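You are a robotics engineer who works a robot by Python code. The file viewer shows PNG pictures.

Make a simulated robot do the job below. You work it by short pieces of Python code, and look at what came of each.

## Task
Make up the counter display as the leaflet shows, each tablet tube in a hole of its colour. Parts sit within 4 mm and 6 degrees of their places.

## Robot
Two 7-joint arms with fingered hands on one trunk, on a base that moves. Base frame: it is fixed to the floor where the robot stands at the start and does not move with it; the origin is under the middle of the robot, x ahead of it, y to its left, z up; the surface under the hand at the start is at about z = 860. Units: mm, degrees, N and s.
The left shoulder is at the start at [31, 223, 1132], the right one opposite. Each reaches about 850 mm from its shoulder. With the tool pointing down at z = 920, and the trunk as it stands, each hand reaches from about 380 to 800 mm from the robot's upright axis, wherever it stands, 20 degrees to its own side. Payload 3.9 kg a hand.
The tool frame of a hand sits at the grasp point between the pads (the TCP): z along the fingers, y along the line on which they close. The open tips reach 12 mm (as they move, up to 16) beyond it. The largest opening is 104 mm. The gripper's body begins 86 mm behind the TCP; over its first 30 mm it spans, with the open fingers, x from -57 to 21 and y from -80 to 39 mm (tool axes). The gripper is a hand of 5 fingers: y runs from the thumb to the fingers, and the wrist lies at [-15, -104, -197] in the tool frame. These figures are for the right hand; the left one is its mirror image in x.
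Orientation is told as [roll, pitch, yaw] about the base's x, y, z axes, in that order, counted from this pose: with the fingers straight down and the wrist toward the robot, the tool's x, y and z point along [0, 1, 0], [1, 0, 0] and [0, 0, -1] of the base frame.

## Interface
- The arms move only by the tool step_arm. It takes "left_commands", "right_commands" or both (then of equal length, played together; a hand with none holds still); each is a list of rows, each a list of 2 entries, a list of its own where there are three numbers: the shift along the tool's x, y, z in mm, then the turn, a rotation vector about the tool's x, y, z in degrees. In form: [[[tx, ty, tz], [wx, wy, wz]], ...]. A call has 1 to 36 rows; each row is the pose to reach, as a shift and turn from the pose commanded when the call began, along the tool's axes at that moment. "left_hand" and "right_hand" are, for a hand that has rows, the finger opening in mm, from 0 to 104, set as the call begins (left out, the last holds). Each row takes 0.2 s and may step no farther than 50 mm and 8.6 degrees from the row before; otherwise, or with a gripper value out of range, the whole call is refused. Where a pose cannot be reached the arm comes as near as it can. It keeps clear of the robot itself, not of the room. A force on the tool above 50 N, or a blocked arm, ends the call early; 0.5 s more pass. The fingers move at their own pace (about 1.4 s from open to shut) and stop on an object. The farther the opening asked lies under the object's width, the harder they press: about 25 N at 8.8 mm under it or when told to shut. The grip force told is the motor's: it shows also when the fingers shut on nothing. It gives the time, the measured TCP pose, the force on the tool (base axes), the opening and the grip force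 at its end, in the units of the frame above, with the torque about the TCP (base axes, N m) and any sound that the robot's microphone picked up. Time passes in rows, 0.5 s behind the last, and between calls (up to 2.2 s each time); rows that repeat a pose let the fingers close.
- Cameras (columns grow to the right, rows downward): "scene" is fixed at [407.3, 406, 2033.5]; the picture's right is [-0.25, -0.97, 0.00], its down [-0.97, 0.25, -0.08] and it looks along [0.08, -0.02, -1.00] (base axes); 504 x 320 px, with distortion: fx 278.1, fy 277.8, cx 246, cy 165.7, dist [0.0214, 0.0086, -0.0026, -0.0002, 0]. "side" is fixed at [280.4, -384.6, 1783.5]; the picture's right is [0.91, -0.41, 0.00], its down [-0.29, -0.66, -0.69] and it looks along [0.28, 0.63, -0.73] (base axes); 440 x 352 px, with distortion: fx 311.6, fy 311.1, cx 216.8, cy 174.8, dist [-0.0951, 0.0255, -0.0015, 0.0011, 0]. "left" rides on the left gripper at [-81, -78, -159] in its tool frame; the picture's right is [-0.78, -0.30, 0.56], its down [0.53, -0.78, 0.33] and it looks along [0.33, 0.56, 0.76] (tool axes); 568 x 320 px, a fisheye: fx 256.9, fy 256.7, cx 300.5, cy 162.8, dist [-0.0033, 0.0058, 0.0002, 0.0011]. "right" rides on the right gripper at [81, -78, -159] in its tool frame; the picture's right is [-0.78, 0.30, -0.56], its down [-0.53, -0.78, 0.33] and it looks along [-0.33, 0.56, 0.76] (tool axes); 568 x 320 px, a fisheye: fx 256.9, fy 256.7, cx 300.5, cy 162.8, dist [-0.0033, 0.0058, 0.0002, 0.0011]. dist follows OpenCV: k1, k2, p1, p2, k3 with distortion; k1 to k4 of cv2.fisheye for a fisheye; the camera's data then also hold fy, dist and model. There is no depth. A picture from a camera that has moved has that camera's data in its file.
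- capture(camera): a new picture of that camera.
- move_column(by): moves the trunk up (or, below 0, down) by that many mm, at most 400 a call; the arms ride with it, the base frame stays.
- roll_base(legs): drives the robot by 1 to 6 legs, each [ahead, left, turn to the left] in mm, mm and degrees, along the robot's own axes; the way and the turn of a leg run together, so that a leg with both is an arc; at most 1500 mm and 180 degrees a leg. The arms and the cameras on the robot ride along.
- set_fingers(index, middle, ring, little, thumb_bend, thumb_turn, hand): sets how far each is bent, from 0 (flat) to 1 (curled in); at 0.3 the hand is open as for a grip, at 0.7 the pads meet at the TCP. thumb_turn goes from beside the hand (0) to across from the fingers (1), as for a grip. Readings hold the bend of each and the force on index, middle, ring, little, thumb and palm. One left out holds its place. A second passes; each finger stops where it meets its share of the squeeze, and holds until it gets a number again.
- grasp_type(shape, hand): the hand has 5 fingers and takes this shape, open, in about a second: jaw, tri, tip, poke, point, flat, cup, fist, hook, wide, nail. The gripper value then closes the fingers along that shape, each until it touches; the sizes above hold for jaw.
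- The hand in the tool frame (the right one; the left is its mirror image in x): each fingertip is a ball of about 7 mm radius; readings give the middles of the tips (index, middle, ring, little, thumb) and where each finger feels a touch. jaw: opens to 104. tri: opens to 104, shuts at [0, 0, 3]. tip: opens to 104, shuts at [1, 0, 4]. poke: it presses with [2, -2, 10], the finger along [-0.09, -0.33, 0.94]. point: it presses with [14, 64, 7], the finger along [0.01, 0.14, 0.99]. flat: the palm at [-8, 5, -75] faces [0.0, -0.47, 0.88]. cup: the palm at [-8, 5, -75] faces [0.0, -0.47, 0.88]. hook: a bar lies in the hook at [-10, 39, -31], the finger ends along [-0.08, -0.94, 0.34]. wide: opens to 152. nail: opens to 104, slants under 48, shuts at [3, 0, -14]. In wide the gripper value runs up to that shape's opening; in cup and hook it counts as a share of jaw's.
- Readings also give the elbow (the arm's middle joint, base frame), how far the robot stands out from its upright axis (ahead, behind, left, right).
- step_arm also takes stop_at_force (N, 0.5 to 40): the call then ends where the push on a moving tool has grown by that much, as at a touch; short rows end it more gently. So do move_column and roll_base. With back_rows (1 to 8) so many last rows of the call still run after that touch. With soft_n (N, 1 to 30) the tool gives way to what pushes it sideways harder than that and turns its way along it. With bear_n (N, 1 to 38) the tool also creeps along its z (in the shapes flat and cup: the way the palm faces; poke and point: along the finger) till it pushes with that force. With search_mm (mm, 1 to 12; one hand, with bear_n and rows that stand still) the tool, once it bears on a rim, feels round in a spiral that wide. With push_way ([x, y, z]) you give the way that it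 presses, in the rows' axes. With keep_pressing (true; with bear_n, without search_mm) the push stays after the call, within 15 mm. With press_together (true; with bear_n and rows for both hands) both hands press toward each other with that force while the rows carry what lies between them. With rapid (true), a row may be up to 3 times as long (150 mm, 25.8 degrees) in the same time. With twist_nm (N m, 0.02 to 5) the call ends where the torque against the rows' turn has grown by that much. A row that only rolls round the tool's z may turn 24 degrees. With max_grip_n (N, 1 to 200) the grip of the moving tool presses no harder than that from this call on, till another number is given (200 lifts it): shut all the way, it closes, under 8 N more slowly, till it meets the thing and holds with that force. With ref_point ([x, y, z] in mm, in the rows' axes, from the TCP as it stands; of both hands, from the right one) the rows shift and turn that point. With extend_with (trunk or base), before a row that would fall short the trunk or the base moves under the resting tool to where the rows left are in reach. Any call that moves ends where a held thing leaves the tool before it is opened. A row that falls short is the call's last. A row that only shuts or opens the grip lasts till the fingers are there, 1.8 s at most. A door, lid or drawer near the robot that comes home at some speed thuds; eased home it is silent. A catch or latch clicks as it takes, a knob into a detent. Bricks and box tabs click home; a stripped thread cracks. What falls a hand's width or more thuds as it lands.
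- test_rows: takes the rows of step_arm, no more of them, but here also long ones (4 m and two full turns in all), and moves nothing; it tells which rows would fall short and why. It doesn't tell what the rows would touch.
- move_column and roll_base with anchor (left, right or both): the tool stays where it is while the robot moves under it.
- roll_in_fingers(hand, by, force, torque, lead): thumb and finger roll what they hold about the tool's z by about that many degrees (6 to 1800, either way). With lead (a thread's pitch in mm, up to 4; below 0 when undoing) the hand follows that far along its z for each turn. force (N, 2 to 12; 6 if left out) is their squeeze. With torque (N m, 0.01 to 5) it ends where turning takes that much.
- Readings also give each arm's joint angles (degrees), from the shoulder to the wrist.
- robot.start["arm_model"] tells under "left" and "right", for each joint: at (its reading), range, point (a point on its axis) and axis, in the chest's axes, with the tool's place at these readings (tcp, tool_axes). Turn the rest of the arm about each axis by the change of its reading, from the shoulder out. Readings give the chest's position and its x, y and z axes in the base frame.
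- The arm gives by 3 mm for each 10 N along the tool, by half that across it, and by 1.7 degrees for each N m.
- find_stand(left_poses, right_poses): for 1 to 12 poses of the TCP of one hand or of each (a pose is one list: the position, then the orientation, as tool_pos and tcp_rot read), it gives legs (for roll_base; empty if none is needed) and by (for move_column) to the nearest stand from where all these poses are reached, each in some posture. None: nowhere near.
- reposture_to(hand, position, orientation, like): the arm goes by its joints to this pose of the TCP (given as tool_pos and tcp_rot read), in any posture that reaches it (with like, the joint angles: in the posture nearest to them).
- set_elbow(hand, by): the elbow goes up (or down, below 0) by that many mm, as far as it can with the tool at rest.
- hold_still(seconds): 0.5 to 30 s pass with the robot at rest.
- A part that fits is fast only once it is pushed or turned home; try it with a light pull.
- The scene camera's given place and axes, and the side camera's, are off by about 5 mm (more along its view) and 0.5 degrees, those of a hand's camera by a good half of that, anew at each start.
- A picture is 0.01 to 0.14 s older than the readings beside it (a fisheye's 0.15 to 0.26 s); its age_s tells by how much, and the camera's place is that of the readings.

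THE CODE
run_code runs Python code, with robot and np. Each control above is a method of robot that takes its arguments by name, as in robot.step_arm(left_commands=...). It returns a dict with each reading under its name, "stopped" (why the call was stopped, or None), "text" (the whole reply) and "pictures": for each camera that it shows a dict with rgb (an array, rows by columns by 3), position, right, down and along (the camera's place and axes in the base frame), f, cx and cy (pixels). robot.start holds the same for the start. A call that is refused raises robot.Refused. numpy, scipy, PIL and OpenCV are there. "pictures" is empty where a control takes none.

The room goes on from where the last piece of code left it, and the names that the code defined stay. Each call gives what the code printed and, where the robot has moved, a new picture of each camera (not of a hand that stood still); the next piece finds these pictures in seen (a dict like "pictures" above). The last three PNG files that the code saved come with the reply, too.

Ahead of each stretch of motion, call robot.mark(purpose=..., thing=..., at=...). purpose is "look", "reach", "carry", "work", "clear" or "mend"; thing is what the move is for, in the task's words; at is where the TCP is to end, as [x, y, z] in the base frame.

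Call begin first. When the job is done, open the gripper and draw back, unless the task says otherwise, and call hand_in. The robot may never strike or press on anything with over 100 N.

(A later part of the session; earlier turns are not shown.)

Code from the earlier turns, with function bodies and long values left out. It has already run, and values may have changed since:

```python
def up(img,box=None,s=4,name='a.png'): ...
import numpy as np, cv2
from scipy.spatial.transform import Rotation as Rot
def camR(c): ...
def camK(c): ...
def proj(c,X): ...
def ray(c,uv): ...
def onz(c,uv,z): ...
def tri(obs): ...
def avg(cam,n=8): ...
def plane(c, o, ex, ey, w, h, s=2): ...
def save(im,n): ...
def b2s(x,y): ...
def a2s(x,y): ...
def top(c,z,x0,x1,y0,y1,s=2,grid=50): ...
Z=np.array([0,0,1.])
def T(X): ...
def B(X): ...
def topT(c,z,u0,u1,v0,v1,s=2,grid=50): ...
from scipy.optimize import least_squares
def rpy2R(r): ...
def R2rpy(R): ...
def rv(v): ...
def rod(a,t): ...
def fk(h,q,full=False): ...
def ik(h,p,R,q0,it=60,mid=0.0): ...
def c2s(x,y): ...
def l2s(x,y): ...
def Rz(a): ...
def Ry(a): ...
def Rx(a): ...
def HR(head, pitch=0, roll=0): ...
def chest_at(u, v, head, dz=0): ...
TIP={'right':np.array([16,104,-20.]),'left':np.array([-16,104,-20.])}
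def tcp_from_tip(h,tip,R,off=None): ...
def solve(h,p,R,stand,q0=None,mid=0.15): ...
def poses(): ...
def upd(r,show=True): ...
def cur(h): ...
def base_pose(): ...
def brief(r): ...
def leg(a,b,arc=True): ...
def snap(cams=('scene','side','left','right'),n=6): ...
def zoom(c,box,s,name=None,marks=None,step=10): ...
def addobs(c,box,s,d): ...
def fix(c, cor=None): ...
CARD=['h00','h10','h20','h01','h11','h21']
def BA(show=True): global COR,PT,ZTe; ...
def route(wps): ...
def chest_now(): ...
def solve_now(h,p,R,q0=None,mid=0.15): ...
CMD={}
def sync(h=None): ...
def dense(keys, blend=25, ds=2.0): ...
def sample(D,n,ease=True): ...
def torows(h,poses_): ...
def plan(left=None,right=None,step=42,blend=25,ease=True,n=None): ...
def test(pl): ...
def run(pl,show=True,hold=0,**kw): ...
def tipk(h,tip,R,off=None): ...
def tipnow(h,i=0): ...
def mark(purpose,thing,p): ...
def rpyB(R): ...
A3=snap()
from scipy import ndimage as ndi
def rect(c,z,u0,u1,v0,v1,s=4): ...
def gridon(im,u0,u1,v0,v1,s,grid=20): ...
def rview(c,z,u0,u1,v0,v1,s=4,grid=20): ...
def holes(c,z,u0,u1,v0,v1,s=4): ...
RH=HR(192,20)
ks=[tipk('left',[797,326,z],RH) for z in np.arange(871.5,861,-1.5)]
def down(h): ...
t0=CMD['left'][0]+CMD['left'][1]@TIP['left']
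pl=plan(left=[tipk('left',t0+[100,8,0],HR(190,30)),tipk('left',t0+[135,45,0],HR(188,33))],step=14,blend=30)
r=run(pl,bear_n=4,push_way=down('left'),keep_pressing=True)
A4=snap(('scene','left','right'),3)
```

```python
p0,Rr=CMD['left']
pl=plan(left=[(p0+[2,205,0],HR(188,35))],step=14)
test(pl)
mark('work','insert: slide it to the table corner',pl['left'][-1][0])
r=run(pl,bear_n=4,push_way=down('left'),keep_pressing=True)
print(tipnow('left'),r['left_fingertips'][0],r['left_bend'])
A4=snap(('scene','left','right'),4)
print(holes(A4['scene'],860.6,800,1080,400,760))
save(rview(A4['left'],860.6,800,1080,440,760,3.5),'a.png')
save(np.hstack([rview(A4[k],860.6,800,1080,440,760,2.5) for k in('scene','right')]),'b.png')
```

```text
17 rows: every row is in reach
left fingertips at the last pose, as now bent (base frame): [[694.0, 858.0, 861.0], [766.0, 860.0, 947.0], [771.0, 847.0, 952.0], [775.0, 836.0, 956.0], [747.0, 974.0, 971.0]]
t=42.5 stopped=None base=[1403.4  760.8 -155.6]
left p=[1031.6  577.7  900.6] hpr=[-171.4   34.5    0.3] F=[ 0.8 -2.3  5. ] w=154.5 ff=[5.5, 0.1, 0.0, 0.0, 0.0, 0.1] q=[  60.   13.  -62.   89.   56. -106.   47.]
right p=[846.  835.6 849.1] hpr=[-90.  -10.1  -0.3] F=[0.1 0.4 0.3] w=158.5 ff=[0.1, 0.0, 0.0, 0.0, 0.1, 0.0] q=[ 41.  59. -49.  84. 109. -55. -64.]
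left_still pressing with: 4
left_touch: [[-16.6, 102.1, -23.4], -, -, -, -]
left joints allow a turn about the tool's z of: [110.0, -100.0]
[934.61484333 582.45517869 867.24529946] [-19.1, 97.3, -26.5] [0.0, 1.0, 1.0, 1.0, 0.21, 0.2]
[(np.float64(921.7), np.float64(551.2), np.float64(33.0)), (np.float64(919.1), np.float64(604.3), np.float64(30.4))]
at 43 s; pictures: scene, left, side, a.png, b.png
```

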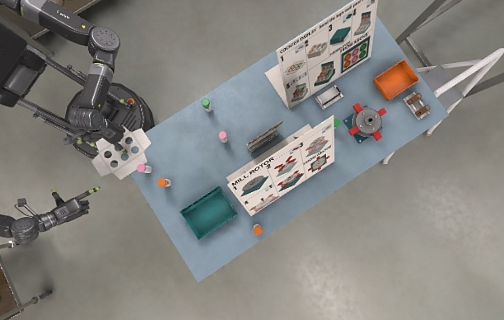

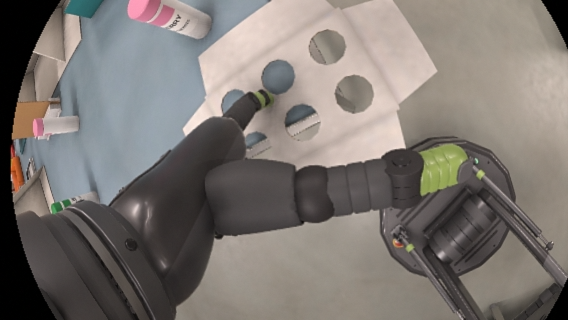

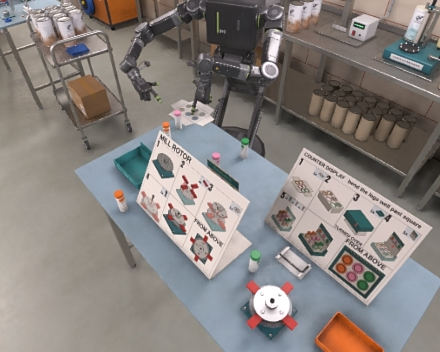

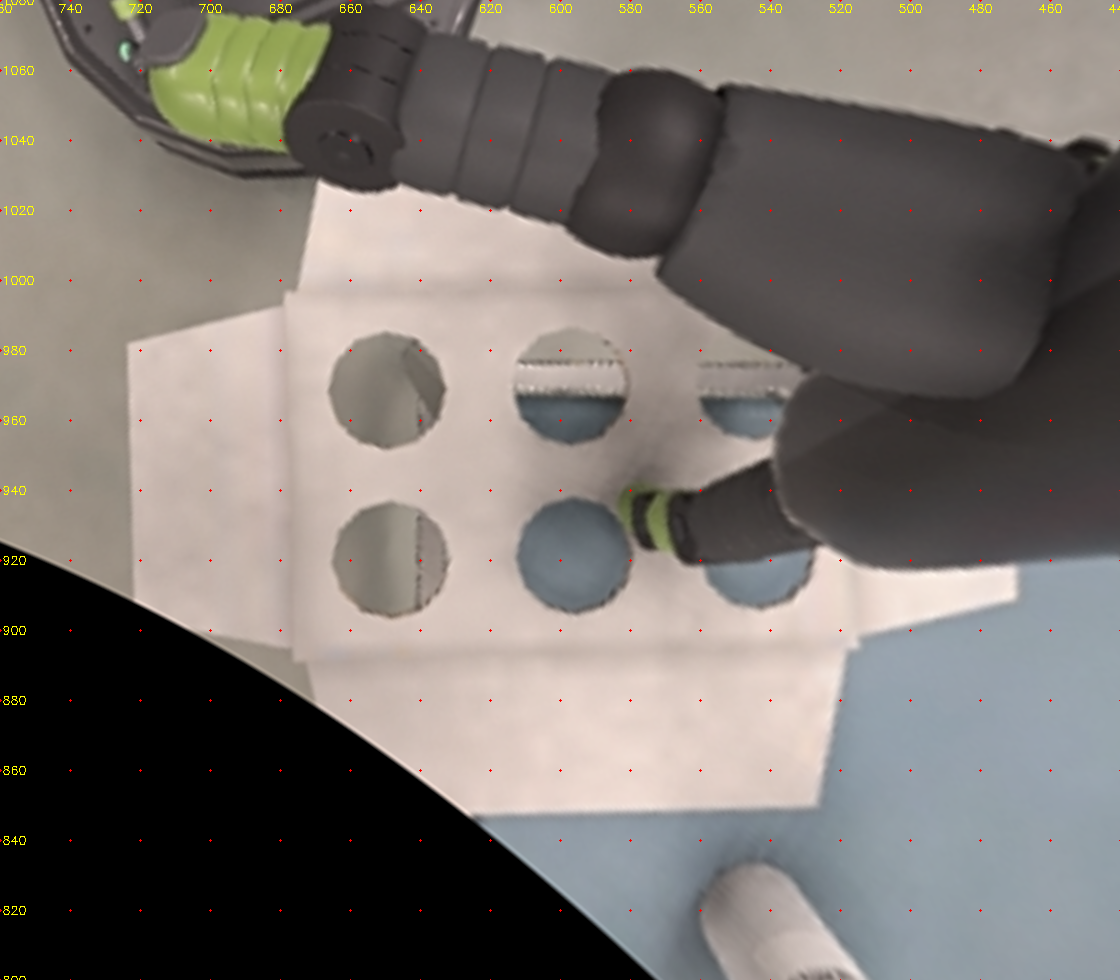

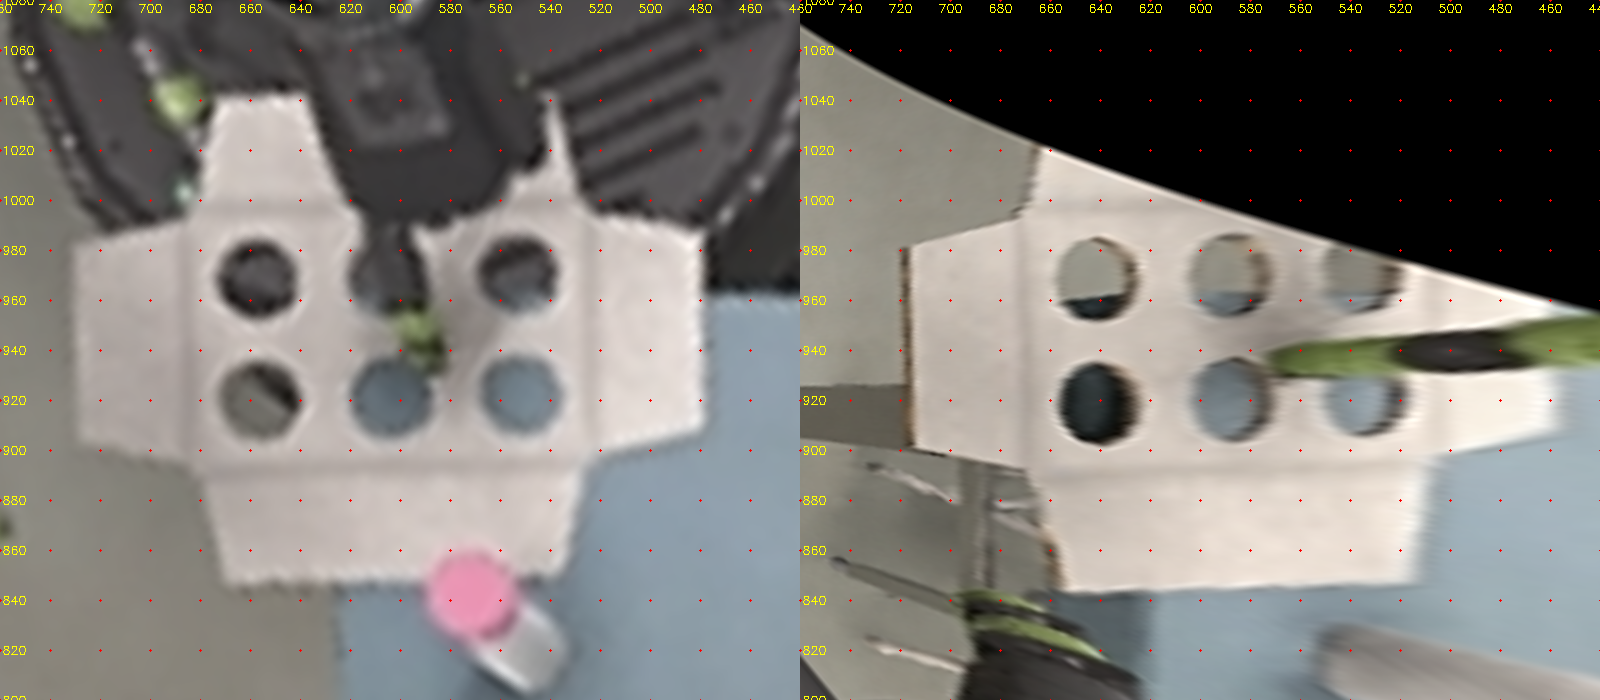

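```python
mark('work','insert: hold the deck down',CMD['left'][0])
r=run({'left':[CMD['left']]*4},bear_n=12,push_way=down('left'),keep_pressing=True)
print(tipnow('left'),r['left_fingertips'][0],r['left_bend'])
A4=snap(('scene','left'),2)
print(holes(A4['scene'],861.5,800,1080,400,760),holes(A4['left'],861.5,800,1080,400,760))
```

```text
t=43.9 stopped=None base=[1403.3  760.7 -155.6]
left p=[1030.8  576.1  899.7] hpr=[-171.2   33.6    0.3] F=[ 1.6 -4.3 11.2] w=155.9 ff=[11.6, 0.0, 0.0, 0.0, 0.0, 0.0] q=[  60.   13.  -62.   89.   55. -105.   47.]
right p=[847.2 836.9 848.9] hpr=[-90.  -10.1  -0.3] F=[-0.2  0.4 -0.6] w=158.5 ff=[0.0, 0.1, 0.0, 0.1, 0.0, 0.0] q=[ 41.  59. -49.  84. 109. -55. -65.]
left_mean force: [0.99, 0.65, 9.32]
left_still pressing with: 12
left_touch: [[-14.8, 101.1, -21.3], -, -, -, -]
right_mean force: [-0.01, 0.15, 0.05]
left joints allow a turn about the tool's z of: [110.0, -100.0]
[936.51029501 577.10320553 866.60863593] [-15.2, 95.8, -24.0] [0.0, 1.0, 1.0, 1.0, 0.21, 0.2]
[(np.float64(922.7), np.float64(545.4), np.float64(32.8)), (np.float64(919.9), np.float64(597.5), np.float64(30.9))] [(np.float64(920.4), np.float64(591.8), np.float64(30.4))]
at 44 s; pictures: scene, side
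```

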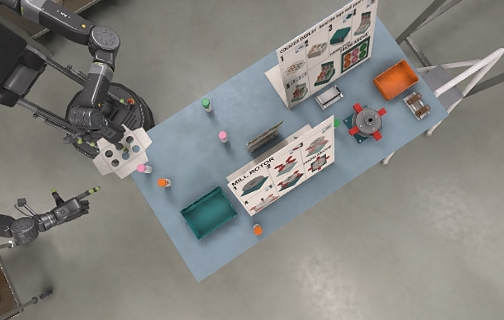

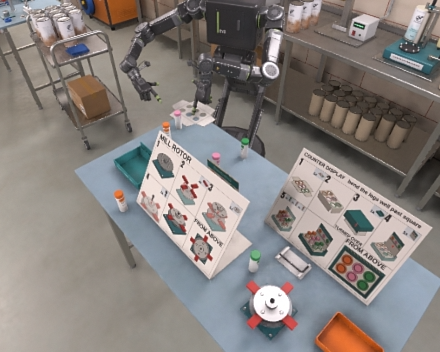

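```python
for i in range(3):
    r=upd(robot.hold_still(seconds=0.5),False)
    print(r['time'],tipnow('left').round(1),r['left_fingertips'][0],T(r['left_wrist_force']).round(1),r['left_finger forces'][0],r.get('left_mean force'),r.get('left_still pressing with'),cur('left')[0].round(1))
A4=snap(('scene','left'),2)
print(holes(A4['scene'],861.5,800,1080,400,760),holes(A4['left'],861.5,800,1080,400,760))
```

```text
44.4 [935.  578.  866.7] [-11.2, 97.1, -26.3] [ 2.3  0.2 10.2] 11.0 [1.74, -1.15, 11.32] 12 [1031.   580.5  898.5]
44.9 [936.  578.2 865.4] [-10.4, 97.0, -24.7] [ 0.4 -0.3 11.1] 13.1 [1.6, 1.56, 11.36] 12 [1031.   580.5  898.5]
45.4 [933.6 581.5 866. ] [-16.4, 98.9, -28.5] [ 3.8 -1.6  9.8] 12.0 [2.39, -0.8, 10.77] 12 [1033.   579.4  897.4]
[(np.float64(918.4), np.float64(547.6), np.float64(32.4)), (np.float64(915.7), np.float64(600.3), np.float64(30.2))] [(np.float64(922.0), np.float64(594.7), np.float64(29.7))]
at 45 s; pictures: scene, side
```

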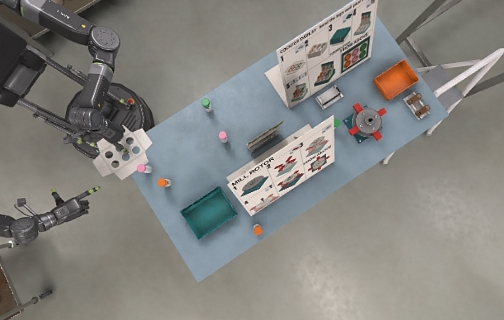

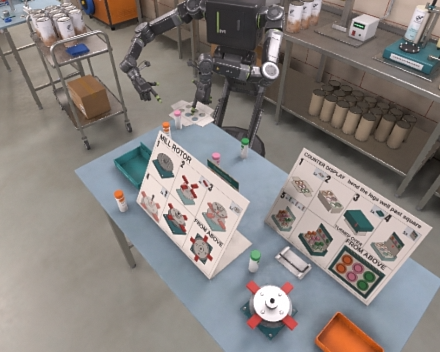

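```python
sync('left')
def legpt(cre,out,al,r,off=9.):
    # cre: point on crease (z at card), out: unit outward dir of the flat leg
    a=np.radians(al);out=np.array(out,float)
    return np.array(cre,float)+r*(np.cos(a)*out+np.sin(a)*Z)+off*(np.sin(a)*out-np.cos(a)*Z)
creL2=np.array([892.,640,861.]);oL2=np.array([-1,0,0.])
pl=plan(right=[tipk('right',[860,700,835],HR(270,-16)),tipk('right',[860,640,836],HR(270,-16))],step=30)
pl['left']=[CMD['left']]*len(pl['right'])
test(pl)
mark('reach','inner long leg of the insert',pl['right'][-1][0])
r=run(pl)
print(tipnow('left').round(1),r['left_fingertips'][0],tipnow('right').round(1),r['right_fingertips'][0])
A4=snap(('scene','left','right'),2)
print(holes(A4['scene'],861.5,800,1080,400,760),holes(A4['left'],861.5,800,1080,400,760))
zoom(A4['right'],(200,0,480,200),5,'a.png')
```

```text
8 rows: every row is in reach
left fingertips at the last pose, as now bent (base frame): [[692.0, 852.0, 859.0], [766.0, 860.0, 944.0], [771.0, 847.0, 949.0], [775.0, 836.0, 953.0], [747.0, 974.0, 968.0]]
right fingertips at the last pose, as now bent (base frame): [[604.0, 887.0, 836.0], [549.0, 983.0, 839.0], [532.0, 981.0, 843.0], [521.0, 979.0, 847.0], [638.0, 1056.0, 827.0]]
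t=48.4 stopped=None base=[1403.4  760.8 -155.6]
left p=[1027.8  578.3  897.7] hpr=[-172.4   33.3   -0.4] F=[-3.3  0.6 10.1] w=158.2 ff=[10.3, 0.0, 0.0, 0.0, 0.0, 0.1] q=[  60.   13.  -62.   89.   55. -104.   46.]
right p=[849.  727.4 784. ] hpr=[-90.  -15.8   0.1] F=[-0.3 -0.2  0.3] w=158.5 ff=[0.0, 0.0, 0.0, 0.1, 0.1, 0.0] q=[ 41.  42. -52.  72. 106. -48. -68.]
left_touch: [[-13.1, 102.3, -23.5], -, -, -, -]
left joints allow a turn about the tool's z of: [110.0, -100.0]
right joints allow a turn about the tool's z of: [20.0, -110.0]
[930.4 578.2 866.3] [-13.1, 98.0, -26.7] [861.8 641.7 833.5] [12.7, 96.0, -24.3]
[(np.float64(915.9), np.float64(547.2), np.float64(32.7)), (np.float64(913.0), np.float64(600.0), np.float64(30.3))] [(np.float64(914.0), np.float64(594.5), np.float64(31.1))]
at 48 s; pictures: scene, right, left, side, a.png
```

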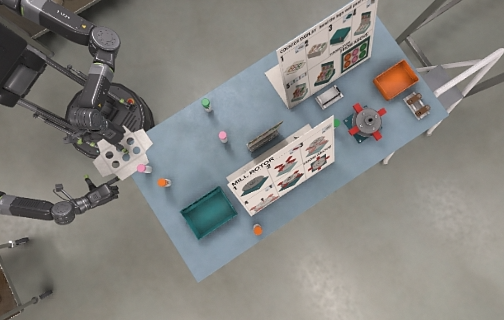

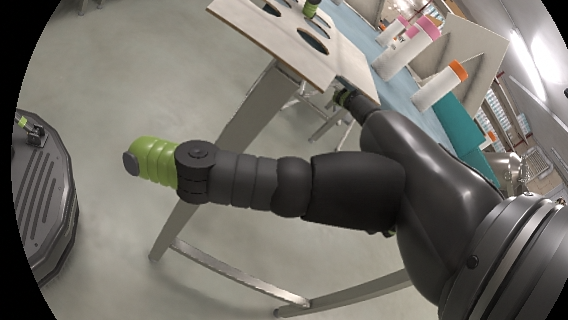

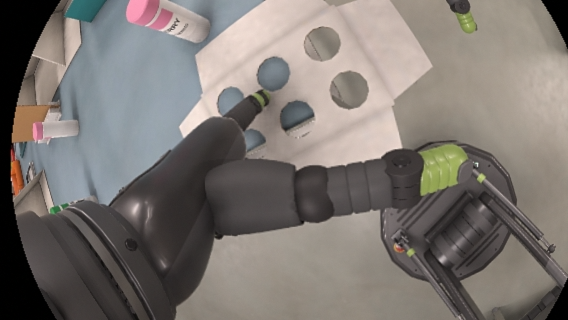

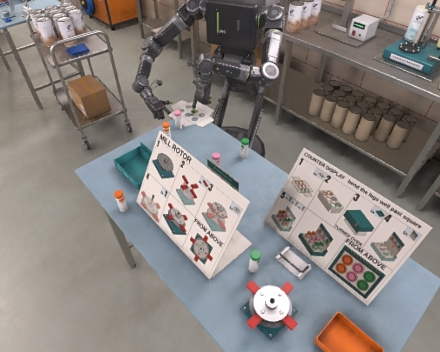

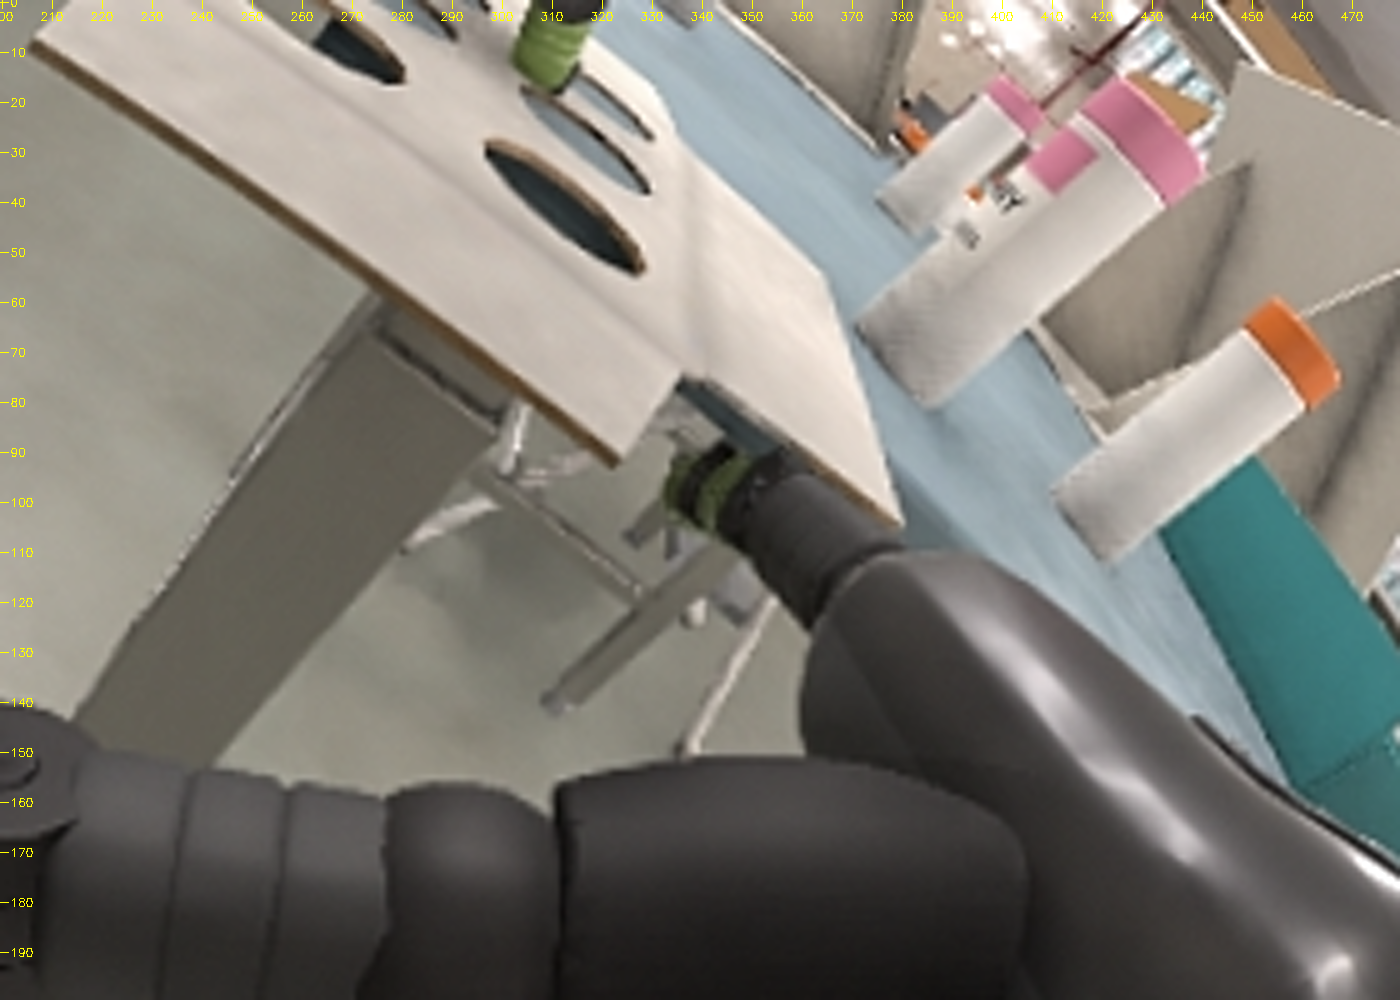

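```python
creL2=np.array([884.,640,861.5])
def pit(al): return float(np.interp(al,[0,40,90,130],[-16,-14,-6,0]))
ks=[tipk('right',legpt(creL2,oL2,al,31),HR(270,pit(al))) for al in [-8,10,25,40,55]]
pl=plan(right=ks,step=7,blend=4)
mark('work','inner long leg of the insert: bend it past square',pl['right'][-1][0])
r=run(pl,hold=2)
print(r.get('right_mean force'),r.get('left_mean force'))
print(tipnow('left').round(1),r['left_fingertips'][0],tipnow('right').round(1),r['right_fingertips'][0],legpt(creL2,oL2,55,31))
A4=snap(('scene','left','right'),2)
print(holes(A4['scene'],861.5,800,1080,400,760),holes(A4['left'],861.5,800,1080,400,760))
zoom(A4['right'],(200,0,480,200),5,'a.png')
```

```text
t=51.6 stopped=None base=[1403.4  760.9 -155.6]
left p=[1030.5  581.6  898. ] hpr=[-173.    33.4   -0.5] F=[ 0.7  1.1 11.8] w=159.6 ff=[12.9, 0.0, 0.0, 0.0, 0.1, 0.1] q=[  60.   13.  -62.   90.   55. -104.   46.]
right p=[847.4 732.2 838.1] hpr=[-90.1 -11.6   0. ] F=[-1.9  1.3 -1.1] w=155.4 ff=[1.7, 0.1, 0.0, 0.0, 0.0, 0.0] q=[ 47.  46. -54.  80.  99. -51. -55.]
left_mean force: [1.19, 1.62, 11.54]
left_touch: [[-12.8, 104.6, -25.9], -, -, -, -]
right_mean force: [-1.87, -0.06, -0.89]
right_touch: [[22.9, 84.1, -44.9], -, -, -, -]
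right joints allow a turn about the tool's z of: [210.0, -120.0]
[-1.87, -0.06, -0.89] [1.19, 1.62, 11.54]
[932.  580.6 866.9] [-11.3, 98.8, -27.8] [865.8 643.2 884.4] [18.6, 96.5, -27.5] [858.84676207 640.         881.73152545]
[(np.float64(917.0), np.float64(547.5), np.float64(32.9))] []
at 52 s; pictures: scene, right, side, a.png
```

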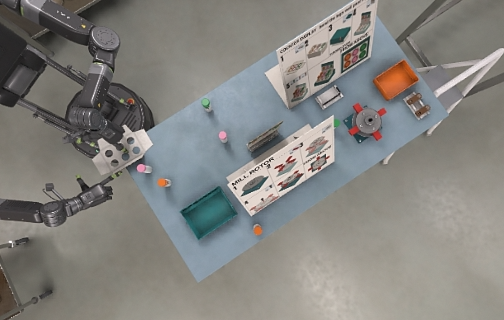

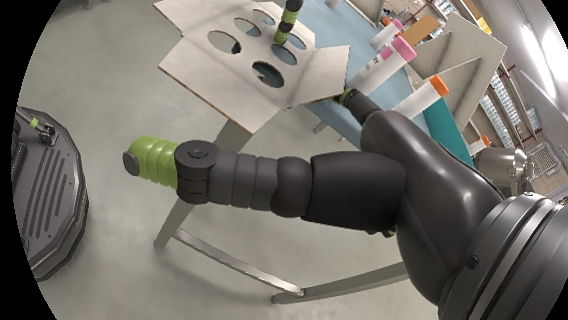

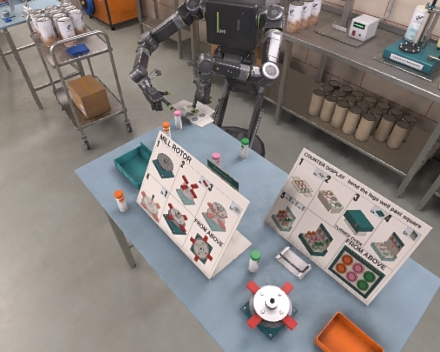

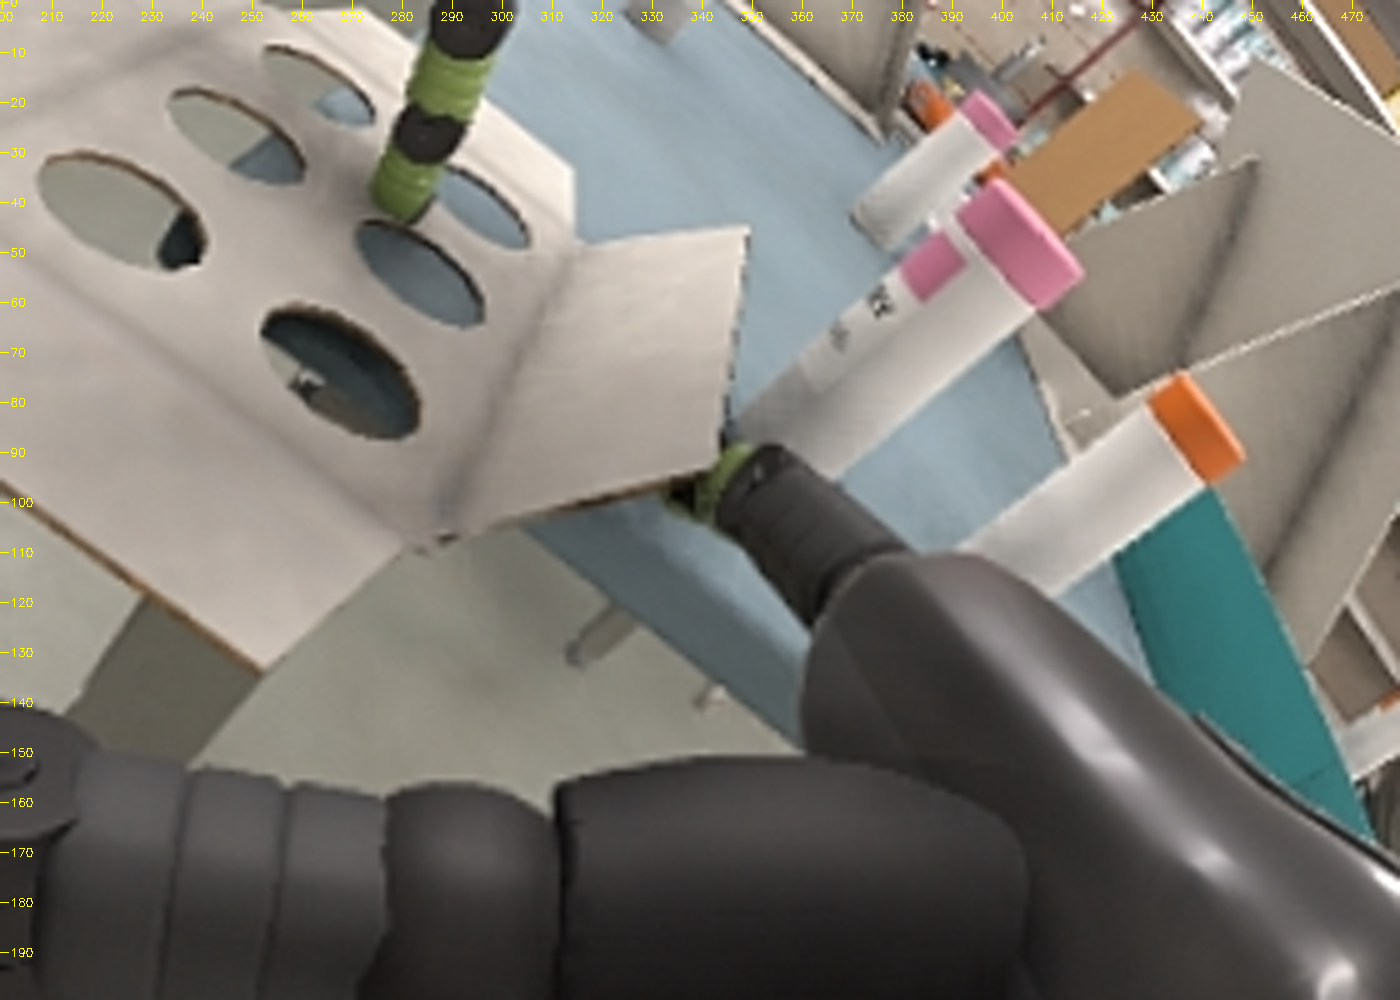

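```python
creL2=np.array([885.,640,861.5])
ks=[tipk('right',legpt(creL2,oL2,al,rr,8.5),HR(270,pit(al))) for al,rr in [(68,29),(82,28),(96,29),(110,31),(124,32)]]
pl=plan(right=ks,step=7,blend=4)
mark('work','inner long leg of the insert: bend it past square',pl['right'][-1][0])
r=run(pl,hold=2)
print(tipnow('left').round(1),r['left_fingertips'][0],tipnow('right').round(1),r['right_fingertips'][0],legpt(creL2,oL2,124,32,8.5))
A5=snap(('scene','left','right','side'),2)
zoom(A5['right'],(200,0,480,200),5,'a.png')
zoom(A5['left'],(160,0,460,200),5,'b.png')
```

```text
t=54.7 stopped=None base=[1403.4  760.8 -155.6]
left p=[1031.3  580.3  899. ] hpr=[-172.5   33.4   -0.4] F=[ 1.5  1.1 13.8] w=158.0 ff=[15.3, 0.0, 0.2, 0.0, 0.1, 0.0] q=[  60.   13.  -62.   90.   55. -104.   46.]
right p=[883.4 737.6 866.6] hpr=[-90.   -1.    0.1] F=[-1.1  0.3  1. ] w=160.2 ff=[1.3, 0.0, 0.0, 0.0, 0.1, 0.0] q=[ 54.  50. -62.  93.  87. -56. -34.]
left_mean force: [3.02, 1.74, 13.11]
left_touch: [[-13.8, 103.0, -23.0], -, -, -, -]
right_mean force: [-1.24, -0.42, 0.53]
right_touch: [[12.7, 81.5, -36.5], -, -, -, -]
right joints allow a turn about the tool's z of: [180.0, -140.0]
[935.3 579.7 867. ] [-12.0, 97.1, -25.6] [887.7 645.  888.6] [4.4, 93.0, -20.4] [895.84735354 640.         892.782342  ]
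at 55 s; pictures: scene, right, side, a.png, b.png
```

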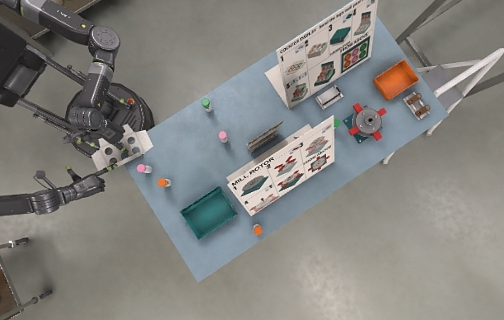

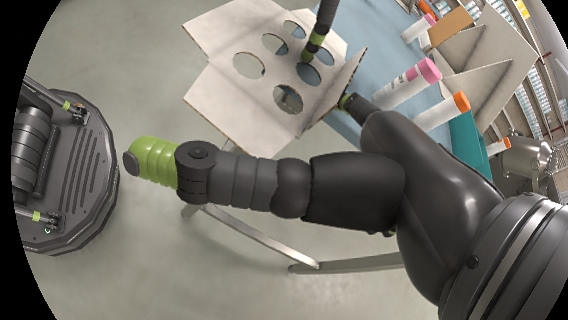

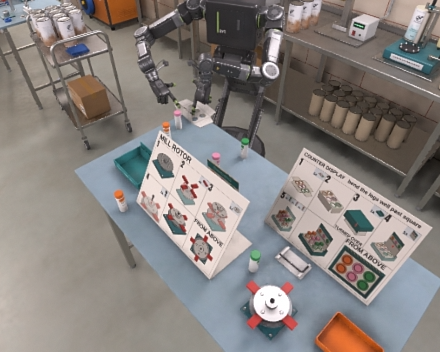

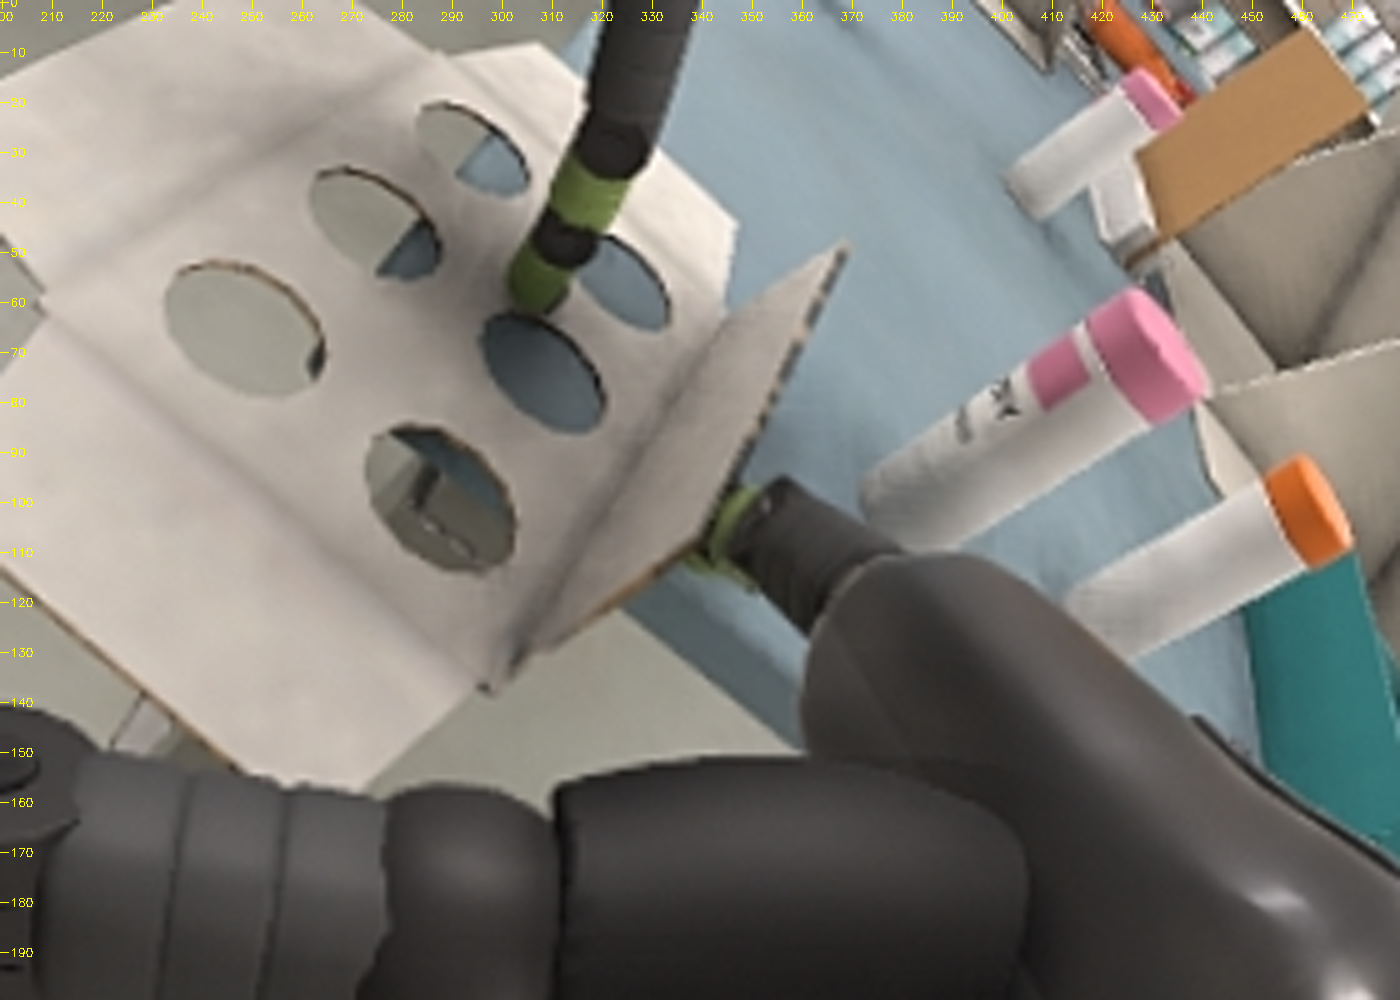

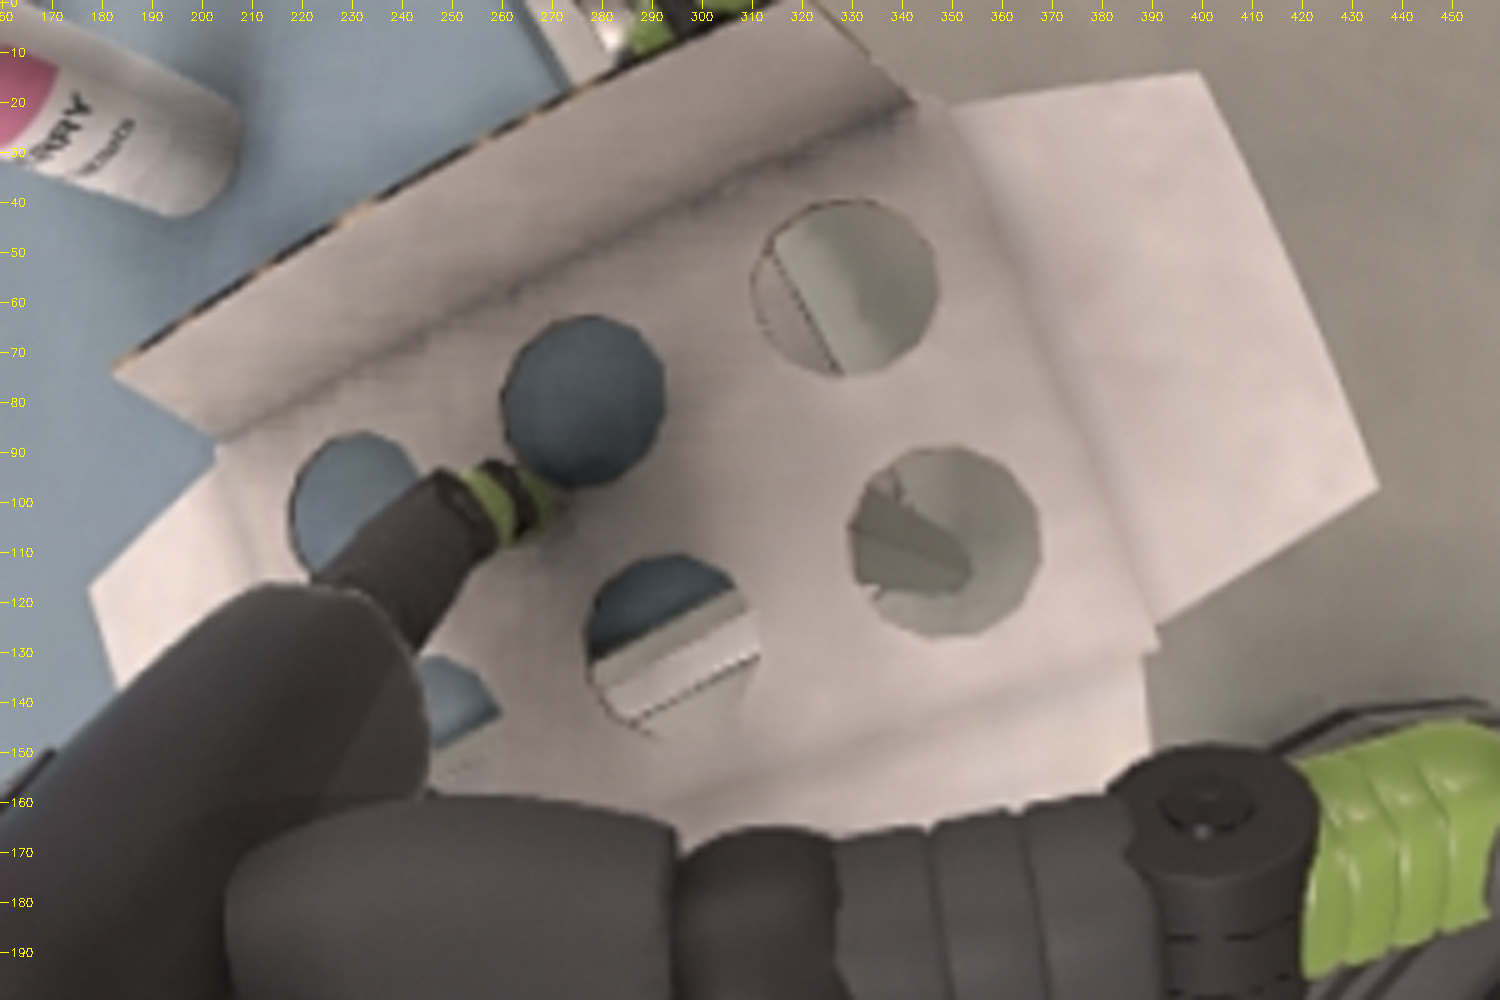

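```python
DU,DV,LL=52.5,81.5,45.
def ins_pts(ang,zt=0.):
    # local: X short axis, Y long axis, Z toward the legs (white side)
    P={}
    for i,y in enumerate([52.2,0,-52.2]):
        for j,x in enumerate([24.1,-24.1]): P['h%d%d'%(i,j)]=np.array([x,y,zt])
    for n,o,t,d,hb,ht in [('L1',[1,0,0],[0,1,0],DU,77,67.5),('L2',[-1,0,0],[0,1,0],DU,77,67.5),('S1',[0,1,0],[1,0,0],DV,49,39.5),('S2',[0,-1,0],[1,0,0],DV,49,39.5)]:
        o=np.array(o,float);t=np.array(t,float);a=np.radians(ang[n]);e=np.cos(a)*o+np.sin(a)*Z
        for s,sg in(('p',1),('m',-1)):
            P[n+s]=d*o+LL*e+sg*ht*t; P[n+s+'b']=d*o+sg*hb*t
    for n,(a,b) in dict(cpp=(1,1),cpm=(1,-1),cmp=(-1,1),cmm=(-1,-1)).items(): P[n]=np.array([a*DU,b*DV,0])
    return P
def ins_lines(ang):
    P=ins_pts(ang);L=[]
    for n in ang: L.append([P[n+'pb'],P[n+'p'],P[n+'m'],P[n+'mb']])
    L.append([P[k] for k in['cpp','cpm','cmm','cmp','cpp']])
    t=np.linspace(0,2*np.pi,17)
    for k in CARD: L.append(P[k]+16.3*np.c_[np.cos(t),np.sin(t),0*t])
    return [np.concatenate([np.linspace(l[i],l[i+1],5) for i in range(len(l)-1)]) for l in map(np.array,L)]
def z2p(box,s,xy): return np.array([(xy[0]+.5)/s-.5+box[0],(xy[1]+.5)/s-.5+box[1]])
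def fit_ins(c,box,s,d,p0,R0_,ang0,free=(),flat=True,sz=3):
    cf=fix(c)
    def unp(x):
        a=dict(ang0);a.update(zip(free,x[6:]));return p0+x[:3],rv(x[3:6])@R0_,a
    def f(x):
        p,R,a=unp(x);P=ins_pts(a)
        r=[(proj(cf,p+R@P[n])[0]-z2p(box,s,xy))/.5 for n,xy in d.items()]
        if flat: r.append([x[2]/sz,x[3]/1.,x[4]/1.])
        r.append((x[6:]-[ang0[k] for k in free])/100)
        return np.concatenate(r)
    so=least_squares(f,np.r_[np.zeros(6),[ang0[k] for k in free]],loss='soft_l1');p,R,a=unp(so.x)
    print(c['name'],'p',p.round(1),'ypr',Rot.from_matrix(R).as_euler('ZYX',degrees=True).round(1),{k:round(float(v),1) for k,v in a.items()},'rms',round(float(np.sqrt(np.mean(so.fun[:2*len(d)]**2))*.5),2))
    return p,R,a
def ov(c,p,R,a): return [proj(fix(c),p+l@R.T) for l in ins_lines(a)]
ang=dict(L1=0,L2=100,S1=0,S2=0)
f1=fit_ins(A5['right'],(200,0),5,dict(h00=(245,328),h10=(375,223),h20=(472,149),h01=(440,499),h11=(544,373),L2m=(842,243),L2p=(703,540),S2p=(541,42),S2m=(738,222)),np.array([945,597,861.7]),np.eye(3),ang,('L2',))
f2=fit_ins(A5['left'],(160,0),5,dict(h00=(945,541),h10=(673,647),h01=(845,287),h11=(583,400),L2m=(112,372),S1p=(1380,488),S1m=(1198,71),S2m=(88,587)),np.array([945,597,861.7]),np.eye(3),ang,('L2',))
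zoom(A5['right'],(160,0,400,200),5,'a.png',ov(A5['right'],*f1))
```

```text
right p [944.6 596.4 861.6] ypr [-7.3 -0.4  0.3] {'L1': 0.0, 'L2': 85.6, 'S1': 0.0, 'S2': 0.0} rms 0.43
left p [946.1 593.3 859.3] ypr [-7.2  0.3 -0.3] {'L1': 0.0, 'L2': 84.2, 'S1': 0.0, 'S2': 0.0} rms 0.25
at 55 s; pictures: a.png
```

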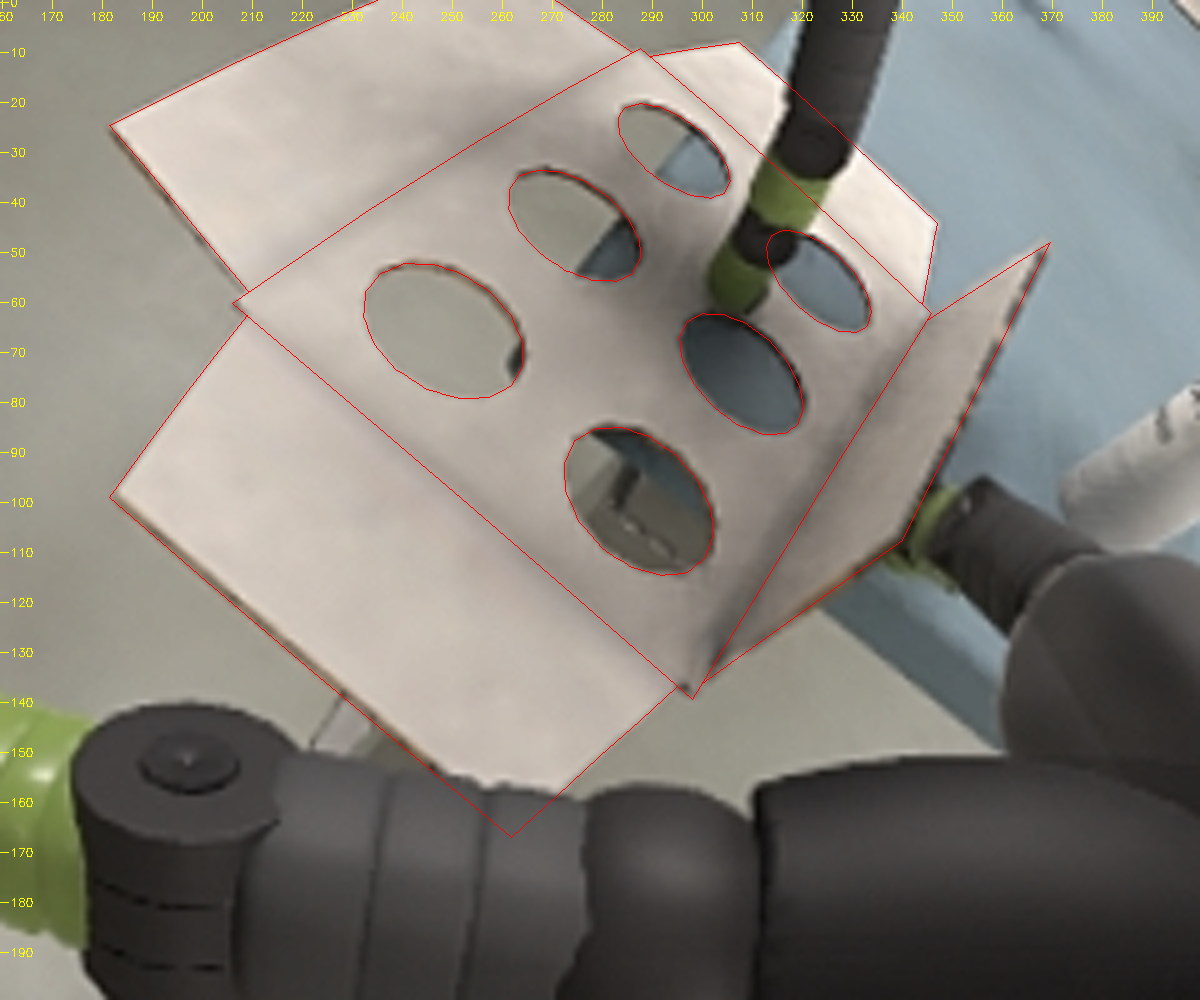

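```python
IP=np.array([945.3,595.5,861.5]);IY=-7.3
LEG={'L1':([1,0,0],DU),'L2':([-1,0,0],DU),'S1':([0,1,0],DV),'S2':([0,-1,0],DV)}
def lp(n,t,al,r,off=8.5):
    o,d=LEG[n];o=np.array(o,float);tt=np.abs(o[[1,0,2]])
    return IP+Rz(IY)@legpt(d*o+t*tt,o,al,r,off)
ks=[tipk('right',lp('L2',t,al,rr),HR(hd,pt)) for t,al,rr,hd,pt in [(36,62,30,278,-5),(8,58,31,296,-5),(-6,66,32,300,-4),(-6,85,33,300,-3),(-6,103,34,300,-1),(-6,120,35,300,0),(-6,134,35,300,2)]]
pl=plan(right=ks,step=13,blend=5)
test(pl)
mark('work','inner long leg of the insert: bend it past square',pl['right'][-1][0])
r=run(pl,hold=1)
print(tipnow('left').round(1),r['left_fingertips'][0],tipnow('right').round(1),r['right_fingertips'][0],lp('L2',-6,134,35))
A5=snap(('scene','left','right','side'),2)
zoom(A5['right'],(160,0,440,200),5,'a.png')
zoom(A5['left'],(160,0,460,200),5,'b.png')
```

```text
19 rows: every row is in reach
right fingertips at the last pose, as now bent (base frame): [[674.0, 862.0, 900.0], [576.0, 911.0, 929.0], [564.0, 900.0, 934.0], [557.0, 891.0, 938.0], [615.0, 1021.0, 931.0]]
t=59.8 stopped=None base=[1403.4  760.8 -155.6]
left p=[1029.9  578.1  898.5] hpr=[-172.2   33.3   -0.3] F=[ 3.3 -0.9 13.6] w=157.6 ff=[12.9, 0.0, 0.1, 0.0, 0.0, 0.1] q=[  60.   13.  -62.   90.   55. -104.   47.]
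right p=[851.8 672.5 870.9] hpr=[-60.6   1.7   0. ] F=[-1.8  0.7  0.8] w=156.9 ff=[2.0, 0.0, 0.1, 0.0, 0.0, 0.0] q=[ 66.  29. -64.  61.  98. -77. -72.]
left_touch: [[-12.1, 103.0, -23.7], -, -, -, -]
right_touch: [[16.8, 102.2, -22.9], -, -, -, -]
right joints allow a turn about the tool's z of: [230.0, -50.0]
[933.9 577.  866.6] [-12.0, 97.1, -25.6] [909.8 595.1 889.9] [12.5, 95.4, -21.8] [910.51429854 593.90712036 892.58148916]
at 60 s; pictures: scene, right, side, a.png, b.png
```

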